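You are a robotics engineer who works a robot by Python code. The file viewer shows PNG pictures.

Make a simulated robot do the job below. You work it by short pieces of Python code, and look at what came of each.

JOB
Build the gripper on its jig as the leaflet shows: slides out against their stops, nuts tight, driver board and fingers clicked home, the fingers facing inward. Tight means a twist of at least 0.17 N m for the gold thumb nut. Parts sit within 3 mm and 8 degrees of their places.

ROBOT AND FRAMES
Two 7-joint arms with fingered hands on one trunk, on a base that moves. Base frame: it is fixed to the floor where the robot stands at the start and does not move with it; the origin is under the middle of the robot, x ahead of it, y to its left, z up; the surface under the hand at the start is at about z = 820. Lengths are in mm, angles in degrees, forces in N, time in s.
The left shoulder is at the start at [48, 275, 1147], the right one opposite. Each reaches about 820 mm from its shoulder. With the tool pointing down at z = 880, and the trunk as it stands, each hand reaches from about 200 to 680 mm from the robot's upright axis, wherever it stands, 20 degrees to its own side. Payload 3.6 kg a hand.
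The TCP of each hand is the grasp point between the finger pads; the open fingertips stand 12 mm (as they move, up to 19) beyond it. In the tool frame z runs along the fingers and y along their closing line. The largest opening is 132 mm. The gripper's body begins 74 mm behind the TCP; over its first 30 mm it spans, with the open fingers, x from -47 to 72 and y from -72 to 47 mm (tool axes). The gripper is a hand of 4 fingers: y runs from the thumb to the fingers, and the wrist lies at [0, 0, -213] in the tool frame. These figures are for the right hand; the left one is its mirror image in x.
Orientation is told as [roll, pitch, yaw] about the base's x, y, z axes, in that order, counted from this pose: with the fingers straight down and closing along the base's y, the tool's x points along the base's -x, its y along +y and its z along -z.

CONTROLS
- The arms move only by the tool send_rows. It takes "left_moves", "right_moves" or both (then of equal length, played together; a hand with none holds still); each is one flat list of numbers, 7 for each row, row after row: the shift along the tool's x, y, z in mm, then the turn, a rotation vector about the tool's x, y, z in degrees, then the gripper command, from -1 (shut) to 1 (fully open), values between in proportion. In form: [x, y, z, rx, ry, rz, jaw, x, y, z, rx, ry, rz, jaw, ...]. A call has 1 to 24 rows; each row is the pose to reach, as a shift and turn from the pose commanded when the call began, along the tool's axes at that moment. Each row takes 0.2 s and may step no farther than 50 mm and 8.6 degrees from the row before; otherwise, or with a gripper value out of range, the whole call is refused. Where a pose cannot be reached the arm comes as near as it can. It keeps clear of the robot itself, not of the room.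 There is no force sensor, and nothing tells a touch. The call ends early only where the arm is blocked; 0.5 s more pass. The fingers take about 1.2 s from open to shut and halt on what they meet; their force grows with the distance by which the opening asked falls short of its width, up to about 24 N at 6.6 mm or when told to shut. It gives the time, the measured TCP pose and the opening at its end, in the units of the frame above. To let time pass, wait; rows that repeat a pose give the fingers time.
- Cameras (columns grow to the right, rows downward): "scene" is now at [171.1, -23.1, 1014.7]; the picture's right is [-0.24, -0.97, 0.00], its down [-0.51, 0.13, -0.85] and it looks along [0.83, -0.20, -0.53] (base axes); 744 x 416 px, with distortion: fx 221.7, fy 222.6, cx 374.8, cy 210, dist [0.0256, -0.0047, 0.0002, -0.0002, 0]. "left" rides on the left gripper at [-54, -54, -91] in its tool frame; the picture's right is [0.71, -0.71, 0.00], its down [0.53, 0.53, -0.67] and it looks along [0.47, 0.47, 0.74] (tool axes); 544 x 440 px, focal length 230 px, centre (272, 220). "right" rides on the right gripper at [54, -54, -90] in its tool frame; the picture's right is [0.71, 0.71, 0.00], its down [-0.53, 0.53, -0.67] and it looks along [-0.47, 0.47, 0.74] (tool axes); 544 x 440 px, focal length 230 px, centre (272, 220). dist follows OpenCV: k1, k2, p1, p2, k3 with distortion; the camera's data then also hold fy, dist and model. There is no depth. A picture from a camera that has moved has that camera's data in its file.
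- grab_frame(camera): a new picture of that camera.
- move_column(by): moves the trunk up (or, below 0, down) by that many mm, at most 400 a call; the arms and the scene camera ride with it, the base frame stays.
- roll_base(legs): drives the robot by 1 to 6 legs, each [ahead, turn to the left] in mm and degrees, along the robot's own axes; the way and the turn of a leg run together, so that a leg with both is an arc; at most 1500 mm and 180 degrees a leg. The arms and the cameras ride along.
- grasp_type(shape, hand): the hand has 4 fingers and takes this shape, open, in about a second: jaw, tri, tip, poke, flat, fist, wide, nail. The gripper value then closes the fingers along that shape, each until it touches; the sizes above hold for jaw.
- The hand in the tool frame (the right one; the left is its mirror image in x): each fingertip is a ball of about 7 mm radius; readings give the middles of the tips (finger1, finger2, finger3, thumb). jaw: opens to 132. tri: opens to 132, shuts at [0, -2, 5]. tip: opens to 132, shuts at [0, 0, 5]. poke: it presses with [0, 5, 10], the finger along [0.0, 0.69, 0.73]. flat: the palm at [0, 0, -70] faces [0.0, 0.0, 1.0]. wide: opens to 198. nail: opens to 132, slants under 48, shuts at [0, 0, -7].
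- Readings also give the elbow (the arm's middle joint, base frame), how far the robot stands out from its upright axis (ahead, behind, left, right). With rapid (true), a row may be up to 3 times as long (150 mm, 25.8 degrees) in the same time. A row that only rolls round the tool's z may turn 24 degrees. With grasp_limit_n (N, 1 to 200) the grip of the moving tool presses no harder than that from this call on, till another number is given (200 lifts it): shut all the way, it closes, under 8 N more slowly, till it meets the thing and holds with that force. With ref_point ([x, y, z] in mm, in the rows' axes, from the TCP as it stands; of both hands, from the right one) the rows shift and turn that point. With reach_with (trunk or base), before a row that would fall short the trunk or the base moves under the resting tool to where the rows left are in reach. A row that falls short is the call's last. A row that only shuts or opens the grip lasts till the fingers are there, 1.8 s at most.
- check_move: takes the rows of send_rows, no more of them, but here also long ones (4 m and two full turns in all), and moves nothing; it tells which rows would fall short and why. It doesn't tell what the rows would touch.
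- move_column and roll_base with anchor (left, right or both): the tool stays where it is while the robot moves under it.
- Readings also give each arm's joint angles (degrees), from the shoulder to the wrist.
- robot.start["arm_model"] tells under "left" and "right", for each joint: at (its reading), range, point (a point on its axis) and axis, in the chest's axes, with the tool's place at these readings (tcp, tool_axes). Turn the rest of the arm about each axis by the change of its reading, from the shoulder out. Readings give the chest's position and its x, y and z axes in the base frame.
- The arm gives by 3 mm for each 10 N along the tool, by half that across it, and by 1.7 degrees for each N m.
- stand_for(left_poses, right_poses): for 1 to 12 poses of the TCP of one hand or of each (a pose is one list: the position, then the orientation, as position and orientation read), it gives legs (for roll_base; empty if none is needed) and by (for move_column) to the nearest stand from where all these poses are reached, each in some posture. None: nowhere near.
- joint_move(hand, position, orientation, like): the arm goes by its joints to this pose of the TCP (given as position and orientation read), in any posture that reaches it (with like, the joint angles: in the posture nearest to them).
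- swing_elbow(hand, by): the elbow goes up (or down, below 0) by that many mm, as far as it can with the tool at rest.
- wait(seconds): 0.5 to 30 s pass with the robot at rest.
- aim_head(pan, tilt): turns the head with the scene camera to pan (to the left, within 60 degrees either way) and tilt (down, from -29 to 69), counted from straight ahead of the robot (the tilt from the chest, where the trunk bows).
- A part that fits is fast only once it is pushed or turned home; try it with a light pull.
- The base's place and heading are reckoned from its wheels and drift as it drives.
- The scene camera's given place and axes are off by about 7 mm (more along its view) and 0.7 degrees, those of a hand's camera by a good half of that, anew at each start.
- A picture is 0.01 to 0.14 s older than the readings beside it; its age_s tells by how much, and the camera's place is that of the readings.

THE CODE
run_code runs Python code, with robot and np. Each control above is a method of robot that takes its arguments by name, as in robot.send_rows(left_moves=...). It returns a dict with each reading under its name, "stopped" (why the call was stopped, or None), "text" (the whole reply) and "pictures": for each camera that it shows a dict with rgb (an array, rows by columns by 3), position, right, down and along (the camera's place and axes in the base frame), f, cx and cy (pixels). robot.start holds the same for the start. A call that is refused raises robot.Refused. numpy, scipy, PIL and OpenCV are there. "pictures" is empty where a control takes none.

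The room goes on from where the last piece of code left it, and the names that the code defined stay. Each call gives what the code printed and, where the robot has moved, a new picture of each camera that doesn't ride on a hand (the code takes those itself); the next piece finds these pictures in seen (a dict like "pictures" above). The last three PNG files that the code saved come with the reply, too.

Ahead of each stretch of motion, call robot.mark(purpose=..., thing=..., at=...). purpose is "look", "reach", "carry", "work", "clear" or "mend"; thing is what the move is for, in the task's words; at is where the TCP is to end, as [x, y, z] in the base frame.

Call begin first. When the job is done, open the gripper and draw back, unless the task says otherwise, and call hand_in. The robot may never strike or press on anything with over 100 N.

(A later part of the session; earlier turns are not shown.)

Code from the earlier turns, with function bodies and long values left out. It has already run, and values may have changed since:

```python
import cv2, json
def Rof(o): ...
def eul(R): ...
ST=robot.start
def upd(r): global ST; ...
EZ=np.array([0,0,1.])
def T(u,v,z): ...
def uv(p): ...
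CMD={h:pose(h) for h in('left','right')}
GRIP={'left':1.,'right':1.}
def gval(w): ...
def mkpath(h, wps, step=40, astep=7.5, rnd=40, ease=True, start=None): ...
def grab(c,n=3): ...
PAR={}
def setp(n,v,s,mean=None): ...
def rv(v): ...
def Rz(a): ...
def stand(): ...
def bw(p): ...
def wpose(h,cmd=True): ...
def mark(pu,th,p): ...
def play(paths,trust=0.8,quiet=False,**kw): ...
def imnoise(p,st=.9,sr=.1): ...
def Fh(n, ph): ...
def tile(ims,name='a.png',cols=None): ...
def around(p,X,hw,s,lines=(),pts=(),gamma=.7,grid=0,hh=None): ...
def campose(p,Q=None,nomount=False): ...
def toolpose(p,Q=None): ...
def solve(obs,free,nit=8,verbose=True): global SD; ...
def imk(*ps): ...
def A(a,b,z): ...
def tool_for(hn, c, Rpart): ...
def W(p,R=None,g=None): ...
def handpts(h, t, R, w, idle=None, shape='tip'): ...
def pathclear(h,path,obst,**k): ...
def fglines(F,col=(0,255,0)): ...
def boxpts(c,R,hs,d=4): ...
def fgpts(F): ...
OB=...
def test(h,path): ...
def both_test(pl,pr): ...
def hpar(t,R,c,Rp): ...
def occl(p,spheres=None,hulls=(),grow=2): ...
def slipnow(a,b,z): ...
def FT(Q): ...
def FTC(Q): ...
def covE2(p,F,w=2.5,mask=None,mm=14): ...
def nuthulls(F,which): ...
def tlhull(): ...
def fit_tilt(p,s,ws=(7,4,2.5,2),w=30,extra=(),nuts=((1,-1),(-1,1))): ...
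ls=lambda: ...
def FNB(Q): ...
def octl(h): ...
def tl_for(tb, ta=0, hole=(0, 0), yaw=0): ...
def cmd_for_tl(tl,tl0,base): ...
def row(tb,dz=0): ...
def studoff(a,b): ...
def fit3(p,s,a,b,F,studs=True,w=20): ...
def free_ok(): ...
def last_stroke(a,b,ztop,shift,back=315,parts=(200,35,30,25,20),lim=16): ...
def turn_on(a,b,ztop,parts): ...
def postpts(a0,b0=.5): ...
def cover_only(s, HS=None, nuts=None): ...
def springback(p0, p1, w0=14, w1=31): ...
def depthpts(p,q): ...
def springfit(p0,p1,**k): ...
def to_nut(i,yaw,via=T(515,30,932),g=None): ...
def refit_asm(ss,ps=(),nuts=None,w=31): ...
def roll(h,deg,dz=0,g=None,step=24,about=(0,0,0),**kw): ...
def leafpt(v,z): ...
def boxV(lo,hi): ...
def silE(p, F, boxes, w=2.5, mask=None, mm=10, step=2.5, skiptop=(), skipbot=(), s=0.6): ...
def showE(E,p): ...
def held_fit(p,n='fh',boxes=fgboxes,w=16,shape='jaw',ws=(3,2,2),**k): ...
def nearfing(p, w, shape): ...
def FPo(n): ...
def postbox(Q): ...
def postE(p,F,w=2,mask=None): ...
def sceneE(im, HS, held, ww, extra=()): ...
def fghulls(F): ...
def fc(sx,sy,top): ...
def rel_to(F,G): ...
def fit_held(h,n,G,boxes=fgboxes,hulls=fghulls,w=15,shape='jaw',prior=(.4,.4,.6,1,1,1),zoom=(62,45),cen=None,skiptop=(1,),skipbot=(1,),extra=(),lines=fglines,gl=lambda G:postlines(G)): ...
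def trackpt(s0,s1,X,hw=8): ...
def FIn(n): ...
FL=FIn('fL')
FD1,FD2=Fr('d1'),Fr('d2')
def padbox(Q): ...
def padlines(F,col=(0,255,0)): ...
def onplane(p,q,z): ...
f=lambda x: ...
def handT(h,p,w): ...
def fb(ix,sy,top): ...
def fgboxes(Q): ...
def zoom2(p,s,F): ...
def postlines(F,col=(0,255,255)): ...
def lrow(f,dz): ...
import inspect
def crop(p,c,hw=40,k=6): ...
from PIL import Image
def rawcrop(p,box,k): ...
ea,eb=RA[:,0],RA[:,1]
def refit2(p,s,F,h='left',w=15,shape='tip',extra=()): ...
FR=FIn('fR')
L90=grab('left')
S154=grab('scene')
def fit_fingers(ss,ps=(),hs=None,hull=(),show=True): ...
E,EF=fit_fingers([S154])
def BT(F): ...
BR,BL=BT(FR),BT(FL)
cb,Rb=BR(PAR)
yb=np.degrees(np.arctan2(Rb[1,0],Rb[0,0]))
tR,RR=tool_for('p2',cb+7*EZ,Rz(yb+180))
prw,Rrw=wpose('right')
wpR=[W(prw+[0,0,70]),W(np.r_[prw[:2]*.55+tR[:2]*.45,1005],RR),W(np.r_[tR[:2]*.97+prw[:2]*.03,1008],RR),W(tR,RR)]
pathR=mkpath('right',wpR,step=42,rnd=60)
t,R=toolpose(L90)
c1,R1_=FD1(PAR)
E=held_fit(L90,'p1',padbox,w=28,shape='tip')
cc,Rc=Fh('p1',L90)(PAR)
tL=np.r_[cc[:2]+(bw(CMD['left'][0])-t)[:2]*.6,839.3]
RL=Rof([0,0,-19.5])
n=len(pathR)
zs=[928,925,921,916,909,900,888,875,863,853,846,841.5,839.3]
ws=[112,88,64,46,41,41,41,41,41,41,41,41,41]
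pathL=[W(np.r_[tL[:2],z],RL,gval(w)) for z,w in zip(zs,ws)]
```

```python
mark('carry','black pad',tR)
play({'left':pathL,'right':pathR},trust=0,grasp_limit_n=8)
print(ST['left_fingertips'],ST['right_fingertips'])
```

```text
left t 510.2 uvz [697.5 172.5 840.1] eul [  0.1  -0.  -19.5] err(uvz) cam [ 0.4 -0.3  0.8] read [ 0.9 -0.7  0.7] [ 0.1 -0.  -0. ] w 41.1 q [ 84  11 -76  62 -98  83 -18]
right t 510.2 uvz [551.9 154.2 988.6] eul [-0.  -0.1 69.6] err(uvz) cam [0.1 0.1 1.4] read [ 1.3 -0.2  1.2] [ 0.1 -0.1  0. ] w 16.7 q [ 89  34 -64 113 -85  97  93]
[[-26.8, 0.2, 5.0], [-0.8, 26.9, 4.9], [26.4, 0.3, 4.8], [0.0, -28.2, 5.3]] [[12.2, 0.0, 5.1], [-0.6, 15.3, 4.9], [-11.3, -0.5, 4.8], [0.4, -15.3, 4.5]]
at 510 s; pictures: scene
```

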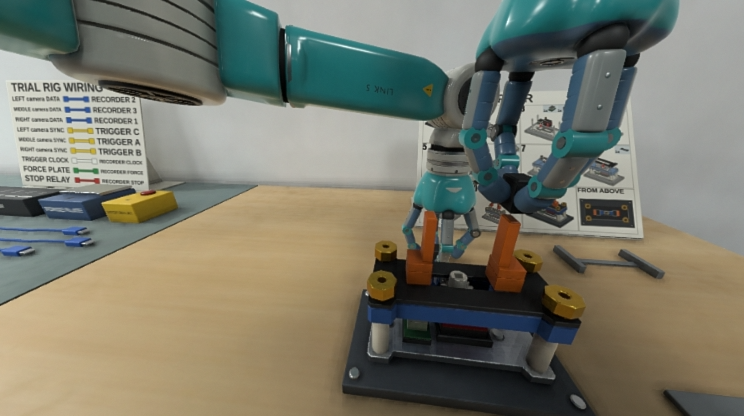

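```python
def padhulls(F):
    c,R=F(PAR);lo,hi=padbox(PAR)[0];return [c+boxV(lo,hi)@R.T]
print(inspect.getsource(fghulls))
def fit_pad(h,n,fn,w=16,prior=(.4,.4,.6,1,1,1),pics=None,other=(),skipb=False):
    p,s=pics or (grab(h),grab('scene'))
    if not pics: imnoise(p);imnoise(s)
    F=Fh(n,p);setp(n,PAR[n].copy(),prior);HS=handpts(h,*toolpose(p),w,shape='jaw')
    FG=FIn(fn);B=BT(FG);setp(fn,PAR[fn].copy(),[.7,.3,.1,.7,.4,.4]);setp('tl',PAR['tl'].copy(),[.5,.5,.03,.5,.05,.05])
    ds=campose(s)[0]-F(PAR)[0];ds[2]=0;ds/=np.linalg.norm(ds);near=HS[(HS[:,:3]-F(PAR)[0])@ds>4]
    for it,ww in enumerate((3.5,3,2,2)):
        fh=fghulls(FL)+fghulls(FR)+padhulls(F)+list(other)
        E0=sceneE(p,HS,fh,ww)+sceneE(s,HS,fh,ww)
        E2=silE(p,FG,fgboxes,ww,occl(p,HS[:-5],padhulls(F),2),mm=8,skiptop=(1,),skipbot=(1,))+silE(s,FG,fgboxes,min(ww,2.5),occl(s,near,padhulls(F)+nuthulls(FT,[(1,1),(-1,1)]),1.5),mm=8,skiptop=(1,),skipbot=(1,))
        E1=silE(p,F,padbox,ww,nearfing(p,w,'jaw'),mm=8,step=1.5)+silE(s,F,padbox,min(ww,2.5),occl(s,near,(),1),mm=8,step=1.5)
        solve(E0+E1+E2,[n,fn,'tl']+imk(p,s),verbose=False)
    print(n,PAR[n].round(2),'rel blade top',rel_to(F,B),'\n',fn,PAR[fn].round(2),'tl',PAR['tl'].round(2),[PAR[k][:3].round(1).tolist() for k in imk(p,s)],[len(e.U) for e in E1])
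    pl=[(l,(0,255,255)) for l,_ in fglines(FG)]+padlines(F);c=F(PAR)[0]+2*EZ
    tile([around(p,c,64,6,lines=pl,pts=showE(E1+E2,p)),around(s,c,38,10.1,lines=pl,pts=showE(E1+E2,s))],'a.png');return p,s,F
R142,S155,PD2=fit_pad('right','p2','fR')
L91=grab('left');imnoise(L91);t,R=toolpose(L91);setp('p1',hpar(t,R,cc,Rc),[2,2,1,3,.2,.2]);E=held_fit(L91,'p1',padbox,w=41,shape='jaw')
tile([around(L91,cc+12*EZ,70,5.5,lines=padlines(Fh('p1',L91)),pts=showE(E,L91))],'b.png')
```

```text
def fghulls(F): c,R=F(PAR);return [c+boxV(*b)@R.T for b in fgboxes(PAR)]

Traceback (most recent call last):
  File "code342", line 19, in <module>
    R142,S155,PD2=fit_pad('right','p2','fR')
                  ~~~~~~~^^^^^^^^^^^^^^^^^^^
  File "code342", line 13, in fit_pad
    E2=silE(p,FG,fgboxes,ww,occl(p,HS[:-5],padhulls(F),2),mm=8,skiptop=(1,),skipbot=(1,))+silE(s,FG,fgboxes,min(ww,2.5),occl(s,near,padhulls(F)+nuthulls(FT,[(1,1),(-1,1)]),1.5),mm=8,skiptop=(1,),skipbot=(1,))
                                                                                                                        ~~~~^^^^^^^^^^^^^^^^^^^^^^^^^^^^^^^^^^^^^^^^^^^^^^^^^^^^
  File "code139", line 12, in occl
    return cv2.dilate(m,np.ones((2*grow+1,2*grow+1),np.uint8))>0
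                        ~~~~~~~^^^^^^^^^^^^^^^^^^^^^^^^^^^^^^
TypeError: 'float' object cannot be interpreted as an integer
at 510 s; pictures: none, as the robot has not moved
```

```python
def fit_pad(h,n,fn,w=16,prior=(.4,.4,.6,1,1,1),pics=None,other=(),skipb=False):
    p,s=pics or (grab(h),grab('scene'))
    if not pics: imnoise(p);imnoise(s)
    F=Fh(n,p);setp(n,PAR[n].copy(),prior);HS=handpts(h,*toolpose(p),w,shape='jaw')
    FG=FIn(fn);B=BT(FG);setp(fn,PAR[fn].copy(),[.7,.3,.1,.7,.4,.4]);setp('tl',PAR['tl'].copy(),[.5,.5,.03,.5,.05,.05])
    ds=campose(s)[0]-F(PAR)[0];ds[2]=0;ds/=np.linalg.norm(ds);near=HS[(HS[:,:3]-F(PAR)[0])@ds>4]
    for it,ww in enumerate((3.5,3,2,2)):
        fh=fghulls(FL)+fghulls(FR)+padhulls(F)+list(other)
        E0=sceneE(p,HS,fh,ww)+sceneE(s,HS,fh,ww)
        E2=silE(p,FG,fgboxes,ww,occl(p,HS[:-5],padhulls(F),2),mm=8,skiptop=(1,),skipbot=(1,))+silE(s,FG,fgboxes,min(ww,2.5),occl(s,near,padhulls(F)+nuthulls(FT,[(1,1),(-1,1)]),1),mm=8,skiptop=(1,),skipbot=(1,))
        E1=silE(p,F,padbox,ww,nearfing(p,w,'jaw'),mm=8,step=1.5)+silE(s,F,padbox,min(ww,2.5),occl(s,near,(),1),mm=8,step=1.5)
        solve(E0+E1+E2,[n,fn,'tl']+imk(p,s),verbose=False)
    print(n,PAR[n].round(2),'rel blade top',rel_to(F,B),'\n',fn,PAR[fn].round(2),'tl',PAR['tl'].round(2),[PAR[k][:3].round(1).tolist() for k in imk(p,s)],[len(e.U) for e in E1])
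    pl=[(l,(0,255,255)) for l,_ in fglines(FG)]+padlines(F);c=F(PAR)[0]+2*EZ
    tile([around(p,c,64,6,lines=pl,pts=showE(E1+E2,p)),around(s,c,38,10,lines=pl,pts=showE(E1+E2,s))],'a.png');return p,s,F
R142,S155,PD2=fit_pad('right','p2','fR')
L91=grab('left');imnoise(L91);t,R=toolpose(L91);setp('p1',hpar(t,R,cc,Rc),[2,2,1,3,.2,.2]);E=held_fit(L91,'p1',padbox,w=41,shape='jaw')
tile([around(L91,cc+12*EZ,70,5.5,lines=padlines(Fh('p1',L91)),pts=showE(E,L91))],'b.png')
```

```text
p2 [   0.62   -0.5    19.27 -180.63   -1.1     0.12] rel blade top (array([-0.04, -0.19,  8.34]), array([  1.3,  -0.2, 179.6])) 
 fR [-36.44  -0.65  61.31  -0.1    0.09  -0.27] tl [-0.08  0.24 -0.   -0.1  -0.01 -0.  ] [[-0.2, -0.4, 0.4], [0.8, -0.8, 0.6]] [29, 32]
[ 0.64 -0.06 18.25 90.1  -0.14  0.01] [0.21 0.21 0.39 0.74 0.19 0.19] [46]
at 510 s; pictures: a.png, b.png
```

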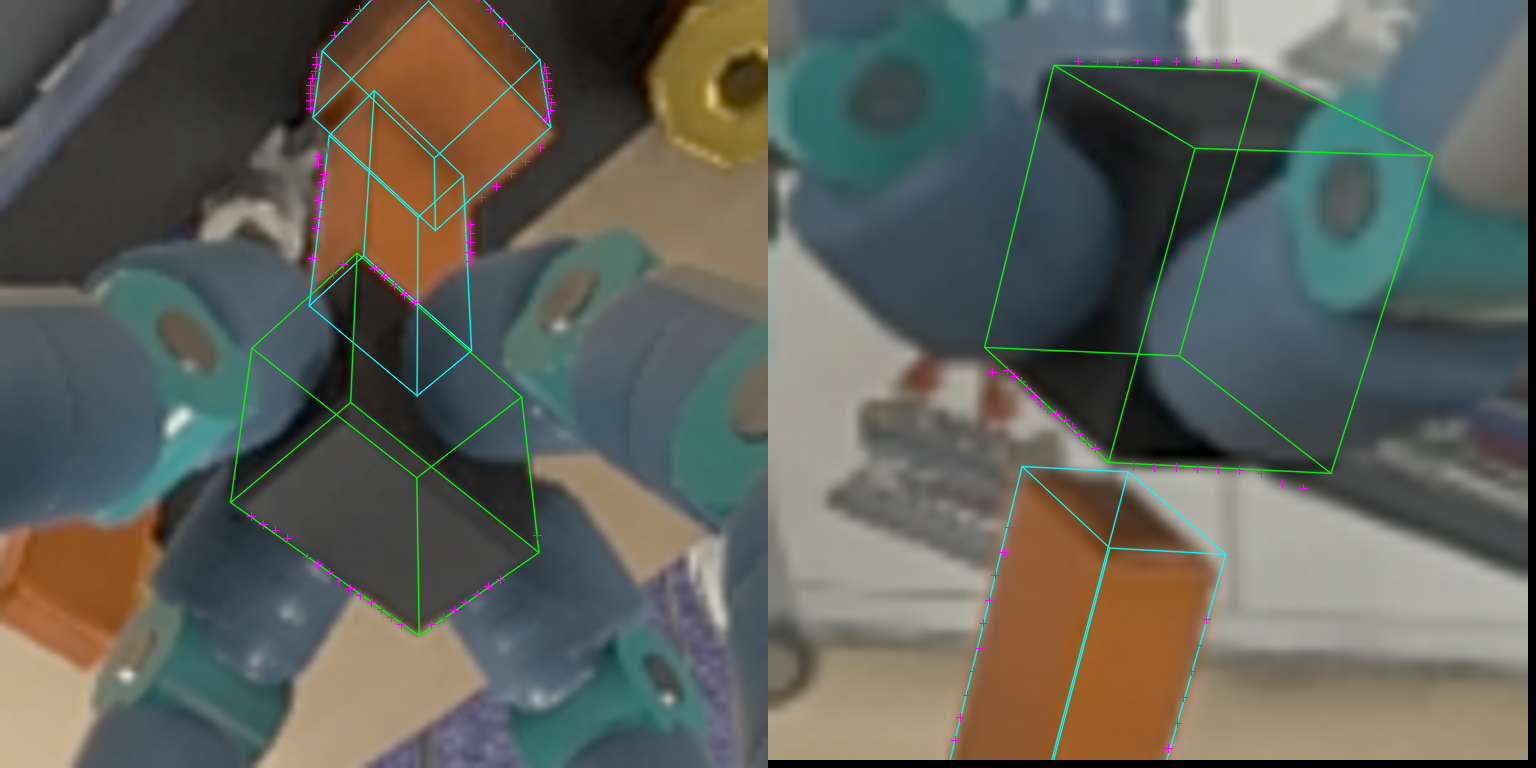

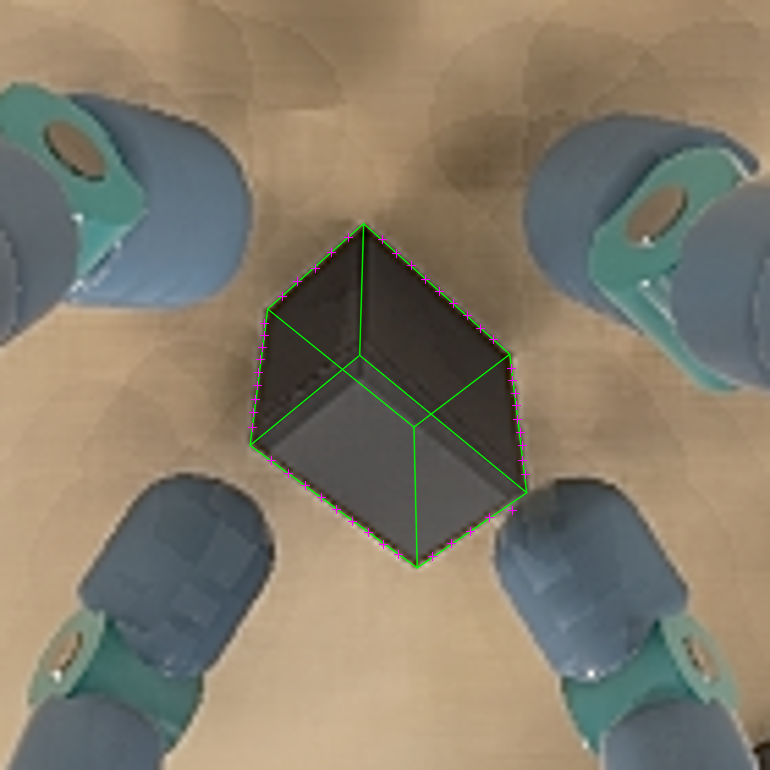

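```python
Z=stand()[0];pr,Rr=CMD['right'];pl_,Rl_=CMD['left']
d=Z.T@(-ea*.2+eb*.1)
dzs=(2.5,5.5,8,10,12,13.5,14.5)
mark('carry','black pad',bw(pr)-[0,0,14.5])
play({'right':[(pr+d-[0,0,z],Rr,-1) for z in dzs],'left':[(pl_,Rl_,-1)]*len(dzs)},trust=0)
print(ST['left_fingertips'],ST['right_fingertips'])
```

```text
right t 512.1 uvz [552.4 154.4 972.6] eul [-0.1 -0.1 69.6] err(uvz) cam [ 0.7  0.5 -0.2] read [1.1 0.9 0.3] [ 0.1 -0.1  0.1] w 16.7 q [ 88  34 -65 113 -87  96  93]
left t 512.1 uvz [697.5 172.6 840.1] eul [  0.1   0.  -19.5] err(uvz) cam [ 0.3 -0.3  0.8] read [ 0.8 -0.6  0.7] [ 0.1 -0.  -0. ] w 13.2 q [ 84  11 -76  62 -98  83 -18]
[[-14.4, 0.2, 4.9], [0.4, 13.2, 4.8], [17.7, -0.1, 4.8], [-1.3, -11.1, 4.4]] [[12.2, 0.0, 5.1], [-0.6, 15.3, 4.9], [-11.3, -0.5, 4.8], [0.4, -15.3, 4.5]]
at 512 s; pictures: scene
```

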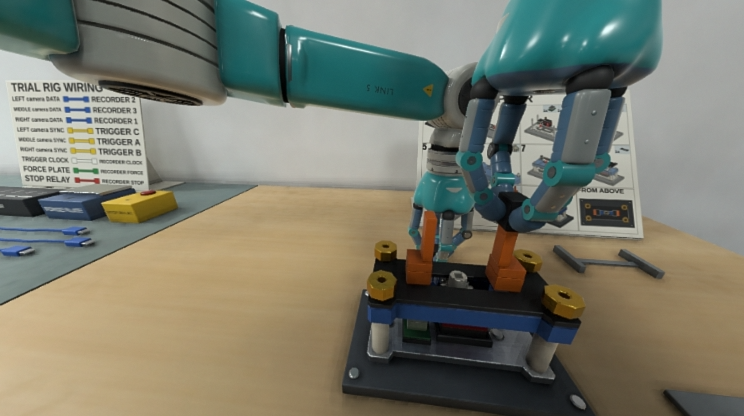

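```python
R143,S156,PD2=fit_pad('right','p2','fR',prior=(.5,.5,1.5,1,2,2))
```

```text
p2 [   0.74   -0.77   18.68 -181.16   -1.22   -0.44] rel blade top (array([-0.18, -0.47, -6.56]), array([  1.5,   0.4, 179.1])) 
 fR [-36.53  -0.83  61.31  -0.08   0.06  -0.24] tl [-0.08  0.14 -0.   -0.12 -0.02  0.  ] [[-0.5, -0.5, 0.9], [0.8, -0.9, 0.5]] [29, 28]
at 512 s; pictures: a.png
```

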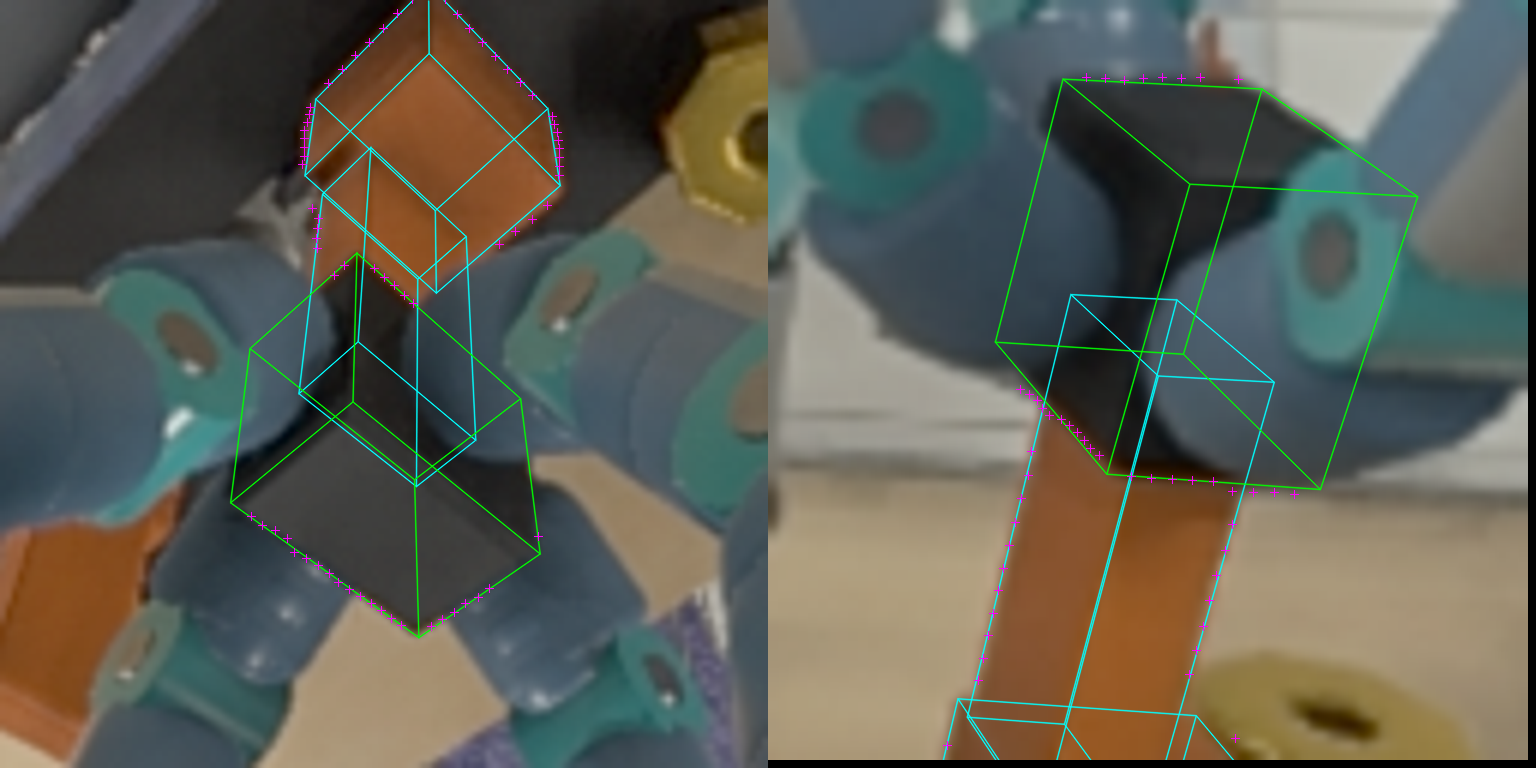

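```python
pr,Rr=CMD['right'];d=Z.T@(eb*.5)
mark('work','black pad',bw(pr)-[0,0,14])
play({'right':[(pr+d-[0,0,z],Rr,-1) for z in (3,7,10.5,13,15,16)]},trust=0)
print(ST['right_fingertips'])
```

```text
right t 513.4 uvz [551.  154.5 958.2] eul [-0.1 -0.2 69.7] err(uvz) cam [-0.2  0.6  1.4] read [0.7 0.2 2. ] [ 0.2 -0.1  0.1] w 17.2 q [ 86  34 -67 114 -89  95  93]
[[12.2, 0.0, 5.1], [-0.6, 15.3, 4.9], [-11.3, -0.5, 4.8], [0.4, -15.3, 4.5]]
at 513 s; pictures: scene
```

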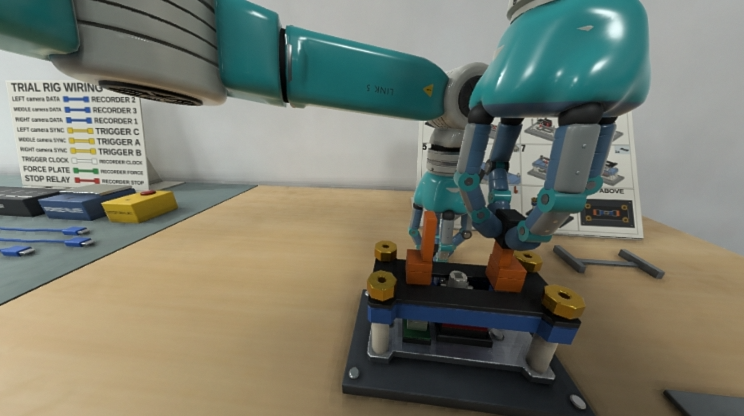

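```python
R144,S157,PD2=fit_pad('right','p2','fR',prior=(.5,.5,2,1,2,2))
```

```text
p2 [   0.78   -0.86   18.51 -180.71   -0.98   -0.16] rel blade top (array([ -0.11,  -0.08, -20.59]), array([  1. ,  -0.2, 179.2])) 
 fR [-36.75  -0.97  61.28   0.19  -0.1   -0.55] tl [-0.1   0.2  -0.01 -0.06 -0.03 -0.  ] [[0.1, -1.2, 1.2], [0.7, -1.0, 0.5]] [24, 27]
at 513 s; pictures: a.png
```

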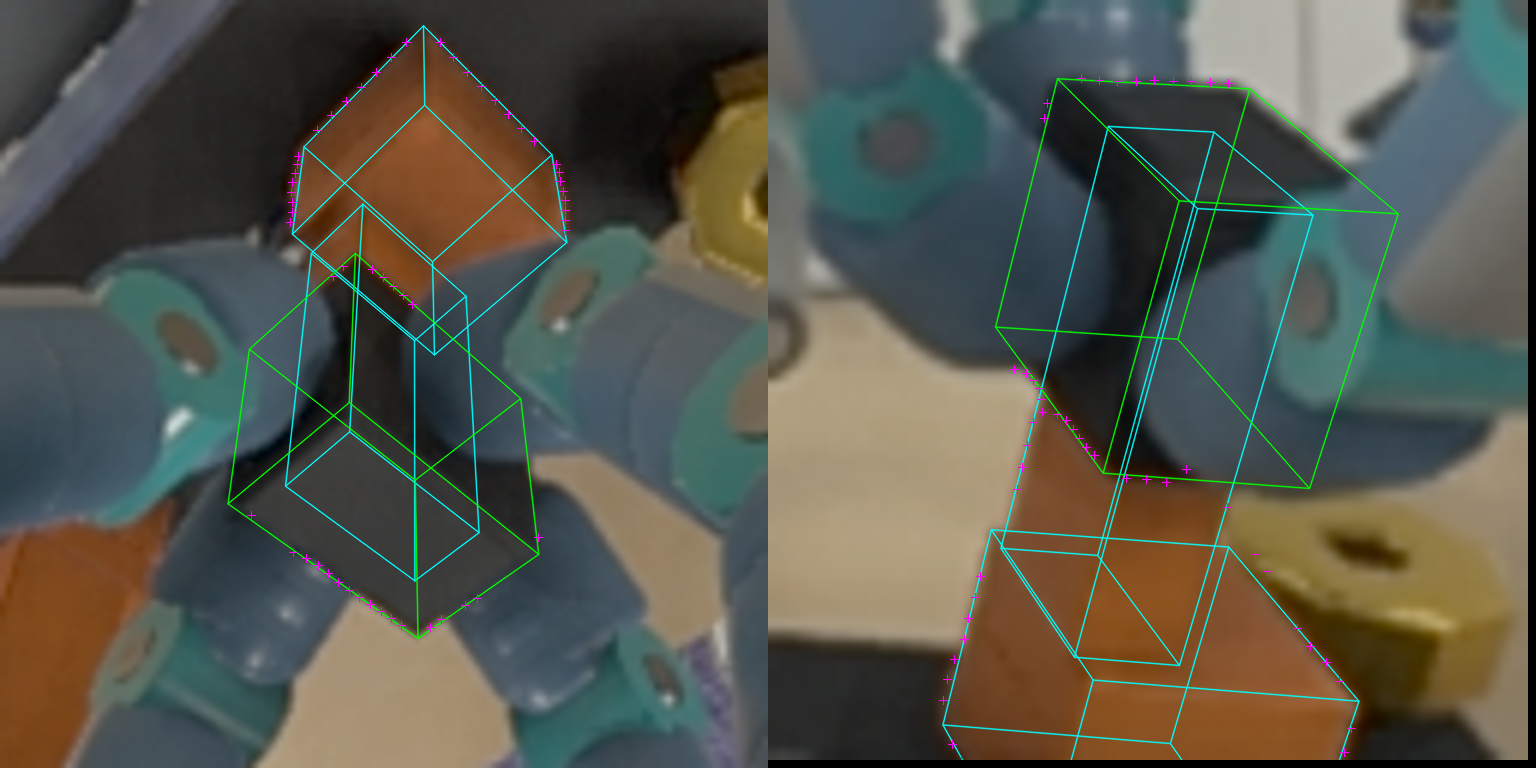

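```python
pr,Rr=CMD['right']
mark('work','black pad',bw(pr)+[0,0,1.5])
p2_=pr-[0,0,2.4]
play({'right':[(pr-[0,0,1.3],Rr,-1),(p2_,Rr,-1),(p2_,Rr,gval(38))]},trust=0)
print(ST['right_fingertips'])
```

```text
right t 514.8 uvz [550.8 154.2 955.2] eul [ 0.  -0.  69.6] err(uvz) cam [-0.4  0.3  0.8] read [0.2 0.3 0.9] [0.1 0.  0. ] w 38.2 q [ 86  34 -67 114 -89  95  93]
[[24.9, 0.2, 5.0], [-0.4, 24.9, 5.6], [-25.4, 0.4, 4.6], [-0.3, -25.0, 5.4]]
at 515 s; pictures: scene
```

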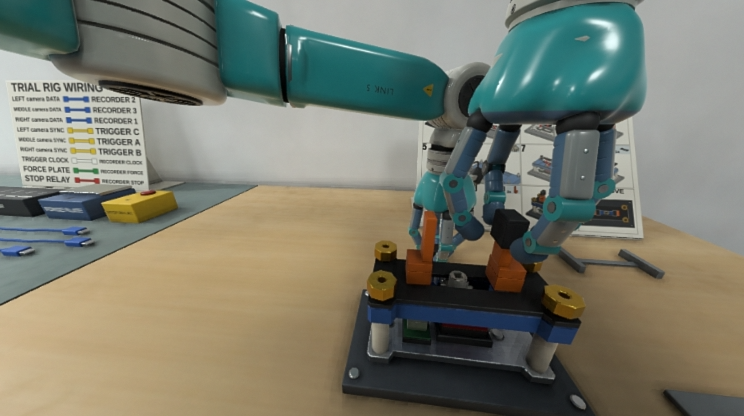

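```python
PAR['p2'][2]-=3
R145,S158,PD2=fit_pad('right','p2','fR',w=38,prior=(1,1,3,1.5,2,2))
print(ST['right_fingertips'],ST['left_fingertips'])
L92=grab('left');imnoise(L92);setp('p1',PAR['p1'].copy(),[1.5,1.5,1.5,3,2,2]);E=held_fit(L92,'p1',padbox,w=15,shape='jaw')
tile([around(L92,cc+12*EZ,55,7,lines=padlines(Fh('p1',L92)),pts=showE(E,L92))],'b.png')
```

```text
p2 [   0.29   -0.76   14.9  -180.08   -0.4    -0.08] rel blade top (array([  0.14,  -0.11, -20.61]), array([  0.2,  -0.6, 179.9])) 
 fR [-36.34  -0.92  61.26   0.11  -0.25  -0.63] tl [-0.23  0.15 -0.01 -0.1  -0.04 -0.01] [[0.4, -0.9, 0.6], [0.6, -0.9, 0.6]] [68, 51]
[[24.9, 0.2, 5.0], [-0.4, 24.9, 5.6], [-25.4, 0.4, 4.6], [-0.3, -25.0, 5.4]] [[-14.4, 0.2, 4.9], [0.4, 13.2, 4.8], [17.7, -0.1, 4.8], [-0.5, -10.9, 5.6]]
[ 1.35  1.18 17.61 90.44  1.22  0.13] [0.81 0.5  0.93 1.4  1.28 1.71] [18]
at 515 s; pictures: a.png, b.png
```

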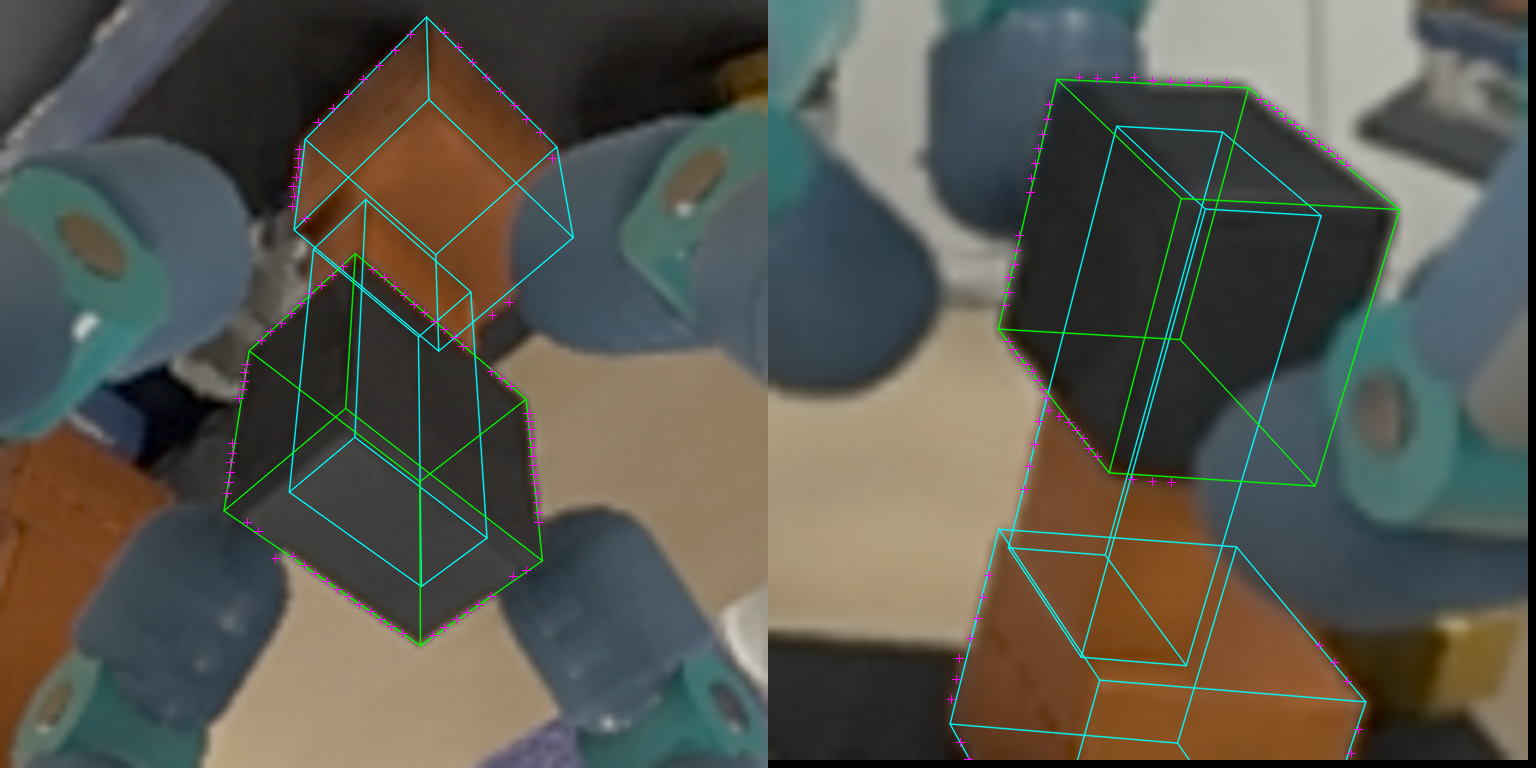

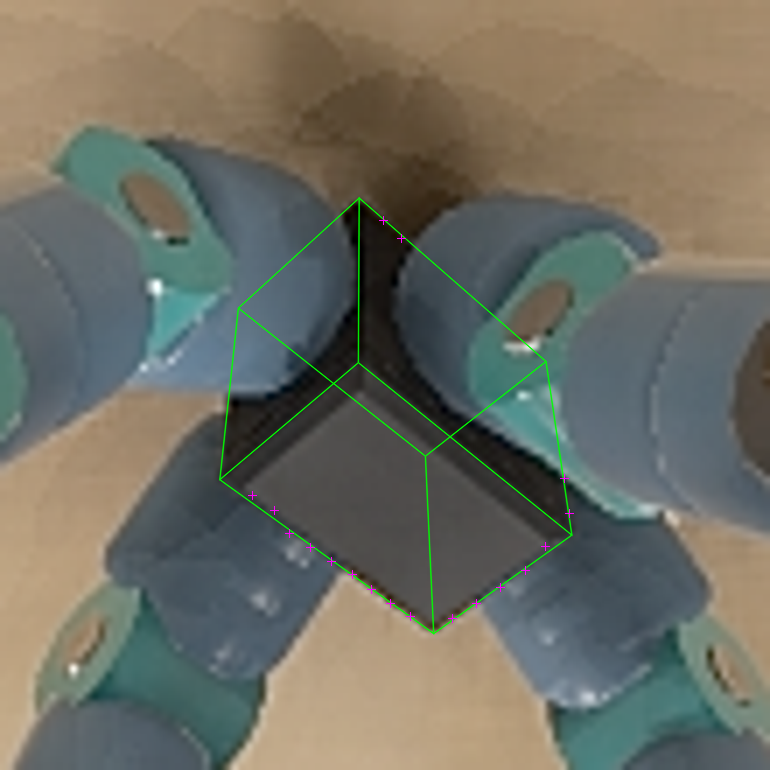

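```python
setp('pR',np.r_[0,0,-20.6,180,0,0],[.3,.3,.3,1,1,1])
def OnB(fn,n):
    B=BT(FIn(fn))
    def F(Q): c,R=B(Q);v=Q[n];return c+R@v[:3],R@rv([v[4],v[5],0])@Rz(v[3])
    return F
PR_=OnB('fR','pR');c,R=PR_(PAR);OB['padR']=boxpts(c+R@[0,0,12],R,[7.3,11.3,12])
setp('p1',np.r_[1.4,1.1,18.0,90.3,0,0],[.6,.6,1,1.5,1,1])
cb,Rb=BL(PAR);yb=np.degrees(np.arctan2(Rb[1,0],Rb[0,0]));print(uv(cb),yb)
tL,RL=tool_for('p1',cb+7*EZ,Rz(yb+180));print(uv(tL),eul(RL))
plw,Rlw=wpose('left');prw,Rrw=wpose('right')
wpL=[W(plw+[0,0,60]),W(np.r_[plw[:2]*.85+tL[:2]*.15,1006],RL),W(np.r_[tL[:2]*.97+plw[:2]*.03,1008],RL),W(tL,RL)]
pathL=mkpath('left',wpL,step=34,rnd=50)
park=T(530,-50,1015)
wpR=[W(prw+[0,0,48]),W(prw*.6+park*.4+[0,0,32],None,gval(70)),W(park,None,1)]
pathR=mkpath('right',wpR,step=34,rnd=16)
print(len(pathL),[uv(bw(p)).round(0).tolist() for p,_,_ in pathL]);print(len(pathR),[uv(bw(p)).round(0).tolist()+[round((g+1)*66)] for p,_,g in pathR])
print(both_test(pathL,pathR))
for k in('fL','padR','nB','nD','leaf'): print(k,pathclear('left',[(p,R,gval(17)) for p,R,g in pathL],OB[k],shape='jaw').round(0).astype(int).tolist())
dense=mkpath('right',wpR,step=8,rnd=16,ease=False)
for k in('fL','padR'): print(k,pathclear('right',dense,OB[k],shape='jaw').round(0).astype(int).tolist())
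n=max(len(pathL),len(pathR));out=[]
for i in range(n):
    a=pathL[min(i,len(pathL)-1)];b=pathR[min(i,len(pathR)-1)]
    HA=handpts('left',bw(a[0]),Z@a[1],17,shape='jaw');HB=handpts('right',bw(b[0]),Z@b[1],(b[2]+1)*66,shape='jaw')
    out.append(int((np.linalg.norm(HA[:,None,:3]-HB[None,:,:3],axis=2)-HA[:,None,3]-HB[None,:,3]).min()))
print(out)
```

```text
[552.98 213.15 961.3 ] -108.75706957959544
[554.39 212.08 986.3 ] [  0.     0.   -19.06]
10 [[697.0, 173.0, 857.0], [696.0, 173.0, 890.0], [692.0, 174.0, 923.0], [686.0, 176.0, 955.0], [674.0, 179.0, 985.0], [649.0, 186.0, 1003.0], [618.0, 195.0, 1007.0], [586.0, 203.0, 1008.0], [558.0, 211.0, 1001.0], [554.0, 212.0, 986.0]]
9 [[551.0, 154.0, 971.0, 38], [551.0, 148.0, 1001.0, 39], [547.0, 118.0, 1006.0, 52], [544.0, 87.0, 1009.0, 64], [541.0, 56.0, 1011.0, 78], [538.0, 26.0, 1012.0, 94], [535.0, -5.0, 1013.0, 109], [531.0, -36.0, 1015.0, 125], [530.0, -50.0, 1015.0, 132]]
['every row is in reach']
fL [89, 88, 86, 84, 88, 76, 52, 35, 26, 13]
padR [85, 81, 76, 75, 80, 73, 55, 44, 38, 31]
nB [87, 87, 93, 104, 108, 104, 91, 83, 76, 62]
nD [127, 126, 129, 138, 144, 132, 112, 95, 78, 63]
leaf [85, 101, 120, 140, 165, 196, 225, 254, 277, 273]
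fL [16, 19, 22, 26, 32, 39, 45, 50, 55, 60, 66, 72, 77, 83, 89, 95, 100, 106, 111, 116, 122, 127, 133, 138, 144, 150, 155, 161, 167, 172, 178, 184]
padR [6, 6, 8, 13, 19, 25, 27, 27, 27, 28, 29, 30, 32, 35, 38, 42, 46, 50, 54, 59, 64, 69, 74, 79, 84, 89, 94, 100, 105, 111, 116, 122]
[42, 43, 49, 66, 85, 97, 107, 121, 130, 128]
at 515 s; pictures: scene
```

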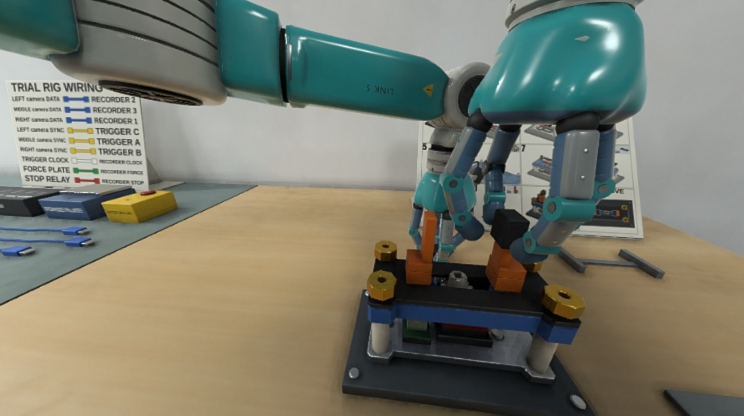

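```python
mark('carry','second black pad',tL)
pathR=pathR+[pathR[-1]]*(len(pathL)-len(pathR))
play({'left':pathL,'right':pathR},trust=0)
print(ST['left_fingertips'])
```

```text
left t 517.4 uvz [554.8 211.2 986.3] eul [  0.1   0.  -19.1] err(uvz) cam [ 0.4 -0.9 -0. ] read [ 0.1 -2.4  0.5] [ 0.1 -0.  -0. ] w 13.0 q [ 92  27 -66 106 -85  96  14]
right t 517.4 uvz [ 529.5  -50.4 1014.5] eul [-0.1 -0.3 69.6] err(uvz) cam [-0.5 -0.4 -0.5] read [ 1.  -0.2  0.3] [ 0.2 -0.2  0. ] w 131.3 q [ 75  73 -52 130 -76  98  70]
[[-14.4, 0.2, 4.9], [0.1, 13.1, 4.1], [17.7, -0.1, 4.8], [-0.5, -10.9, 5.6]]
at 517 s; pictures: scene
```

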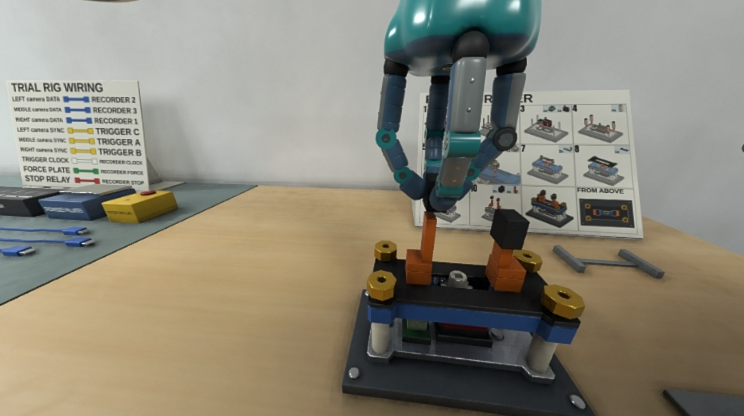

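```python
L93,S159,PD1=fit_pad('left','p1','fL',prior=(.7,.7,1,1.5,1.5,1.5),other=padhulls(PR_))
R146=grab('right');imnoise(R146);Image.fromarray(cv2.resize(R146['rgb'],None,fx=2,fy=2,interpolation=cv2.INTER_CUBIC)).save('b.png')
```

```text
p1 [ 1.37  1.29 17.94 90.57  0.97 -0.77] rel blade top (array([ 1.64, -0.61,  6.9 ]), array([  -1.5,   -1. , -179.7])) 
 fL [ 35.74  -0.27  61.27 181.73   0.57   0.  ] tl [-0.22 -0.25 -0.02 -0.2  -0.05  0.  ] [[-1.0, -0.6, -0.0], [0.6, -0.8, 1.0]] [29, 37]
at 517 s; pictures: a.png, b.png
```

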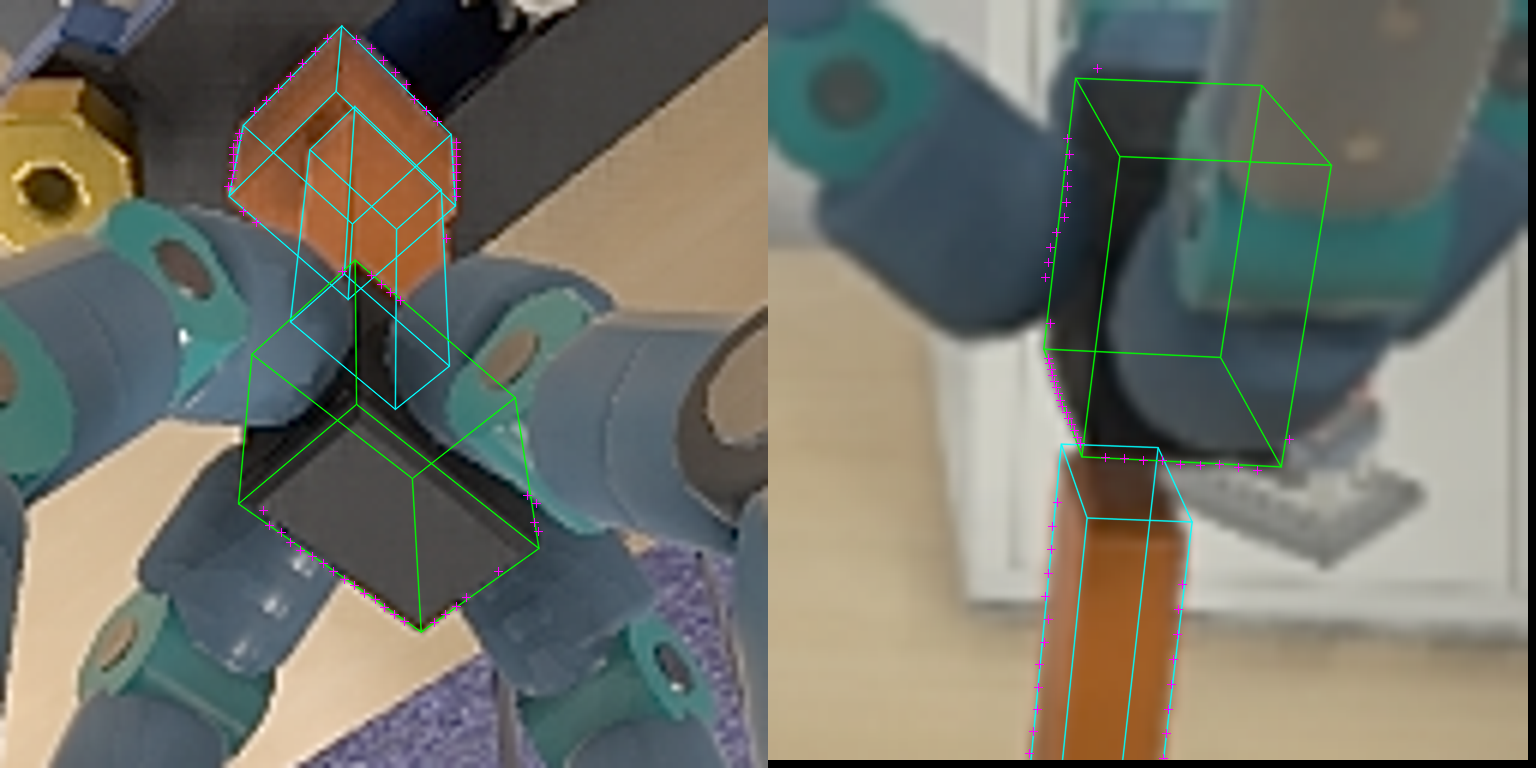

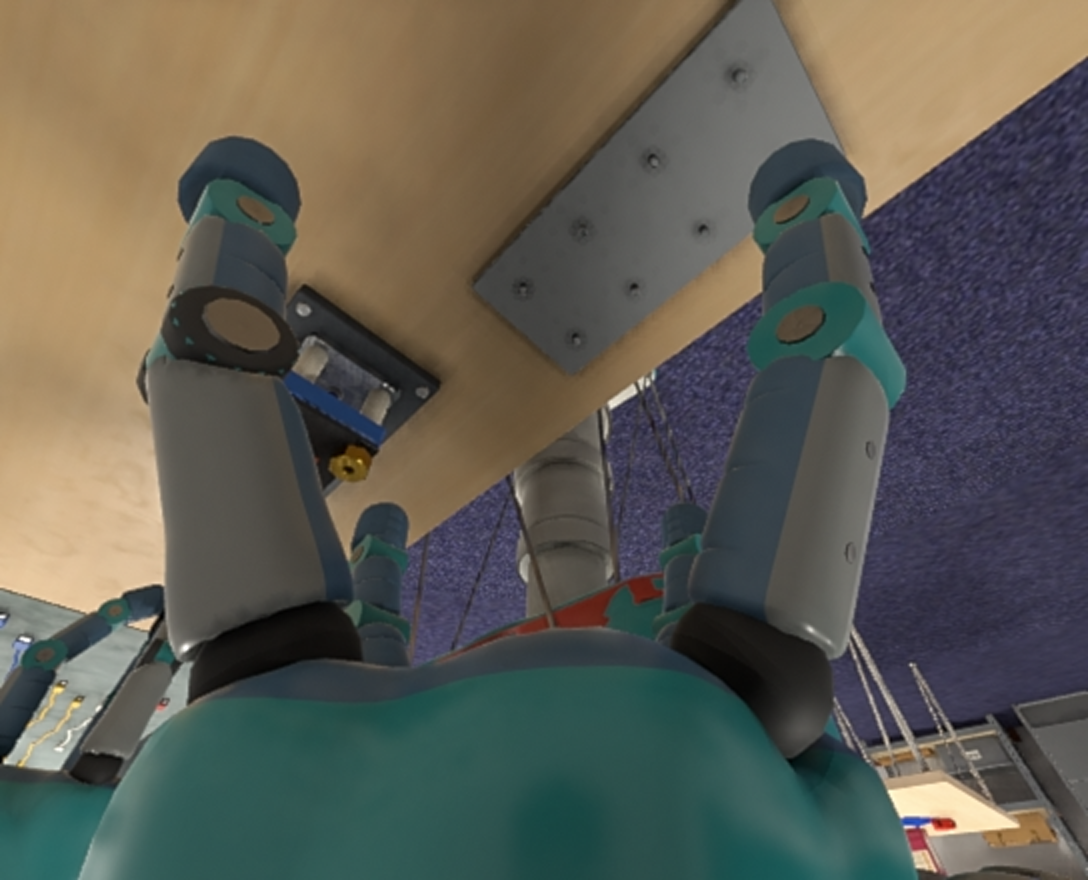

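```python
pl_,Rl_=CMD['left'];d=Z.T@(ea*1.45-eb*.5)
mark('carry','second black pad',bw(pl_+d)-[0,0,5])
play({'left':[(pl_+d*f-[0,0,z],Rl_,-1) for f,z in ((.6,1.8),(1,3.6),(1,4.8))]},trust=0)
```

```text
left t 518.5 uvz [555.5 212.4 982. ] eul [  0.1  -0.1 -19.1] err(uvz) cam [ 0.6 -1.1  0.5] read [0.9 1.1 0.6] [ 0.  -0.1 -0.1] w 13.0 q [ 92  27 -67 107 -86  95  14]
at 519 s; pictures: scene
```

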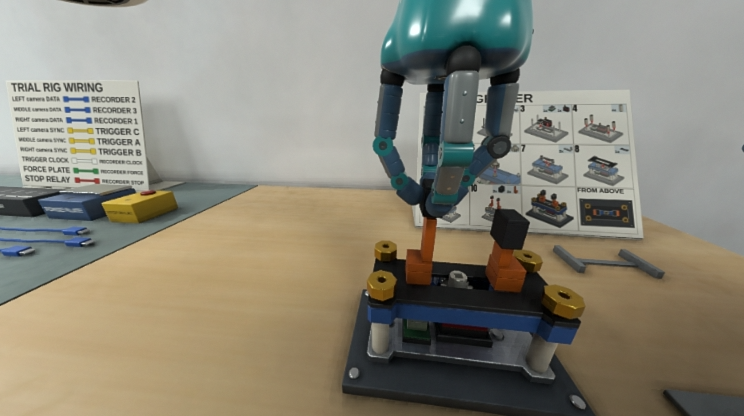

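```python
L94,S160,PD1=fit_pad('left','p1','fL',prior=(.4,.4,.6,1,1,1),other=padhulls(PR_))
```

```text
p1 [ 1.3   1.31 17.98 90.99  0.79 -1.02] rel blade top (array([-0.58,  0.82,  1.96]), array([  -1.8,   -0.8, -179.2])) 
 fL [ 35.73  -0.34  61.22 181.89   0.54  -0.05] tl [-0.3  -0.13 -0.03 -0.39 -0.06  0.01] [[-0.1, 0.1, -0.7], [0.6, -0.9, 0.9]] [28, 33]
at 519 s; pictures: a.png
```

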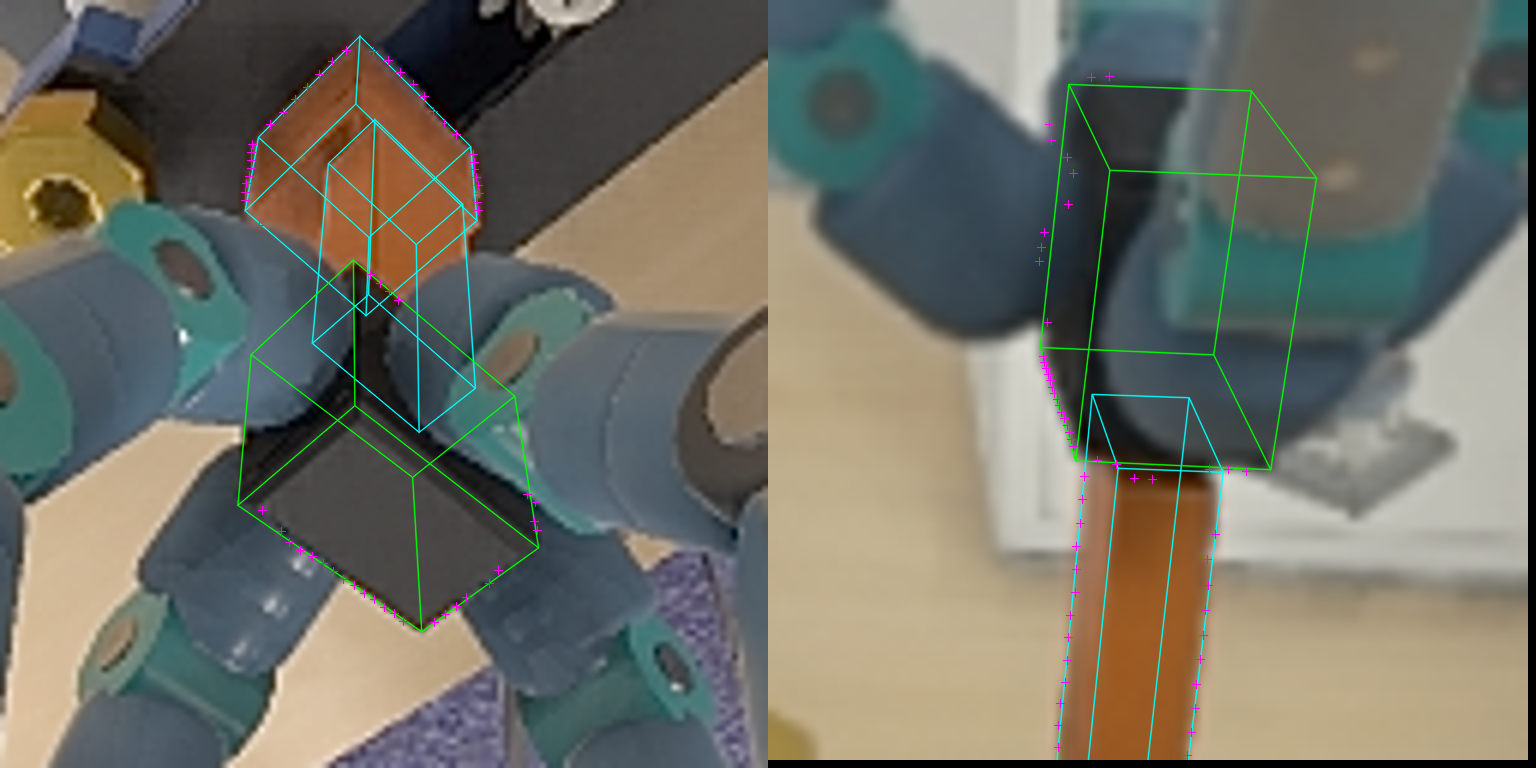

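```python
pl_,Rl_=CMD['left'];d=Z.T@(eb*.35-ea*.1)
mark('carry','second black pad',bw(pl_+d)-[0,0,8])
play({'left':[(pl_+d-[0,0,z],Rl_,-1) for z in (1.5,3.3,5.5,8)]},trust=0);print(ST['left_fingertips'])
```

```text
left t 519.8 uvz [554.4 211.7 977.1] eul [ -0.   0. -19.] err(uvz) cam [-0.1 -1.7  3.6] read [ 0.2 -0.2  3. ] [-0.  0.  0.] w 13.2 q [ 91  27 -67 107 -86  95  14]
[[-14.4, 0.2, 4.9], [0.1, 13.1, 4.1], [17.3, -0.3, 4.3], [0.4, -10.1, 4.7]]
at 520 s; pictures: scene
```

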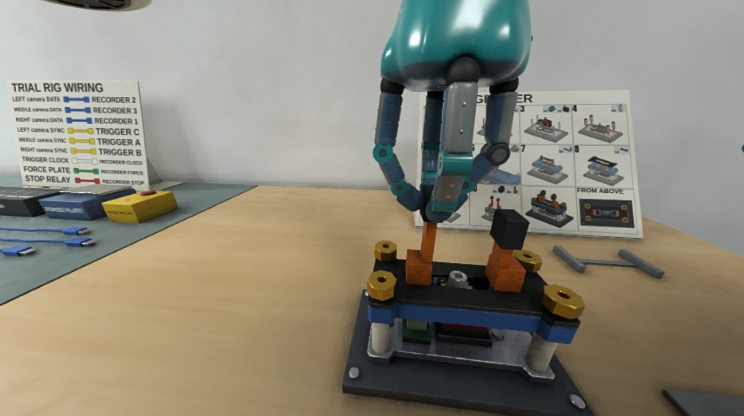

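```python
L95,S161,PD1=fit_pad('left','p1','fL',prior=(.5,.5,1.5,1,2,2),other=padhulls(PR_))
```

```text
p1 [ 1.65  1.   17.33 90.82 -0.99  1.66] rel blade top (array([-0.4 , -0.16, -1.52]), array([   1.3,    1.3, -179.4])) 
 fL [ 35.65  -0.13  61.16 181.97   0.4   -0.35] tl [-0.39 -0.09 -0.03 -0.45 -0.06  0.03] [[0.2, 0.4, -0.1], [0.5, -1.0, 1.0]] [33, 32]
at 520 s; pictures: a.png
```

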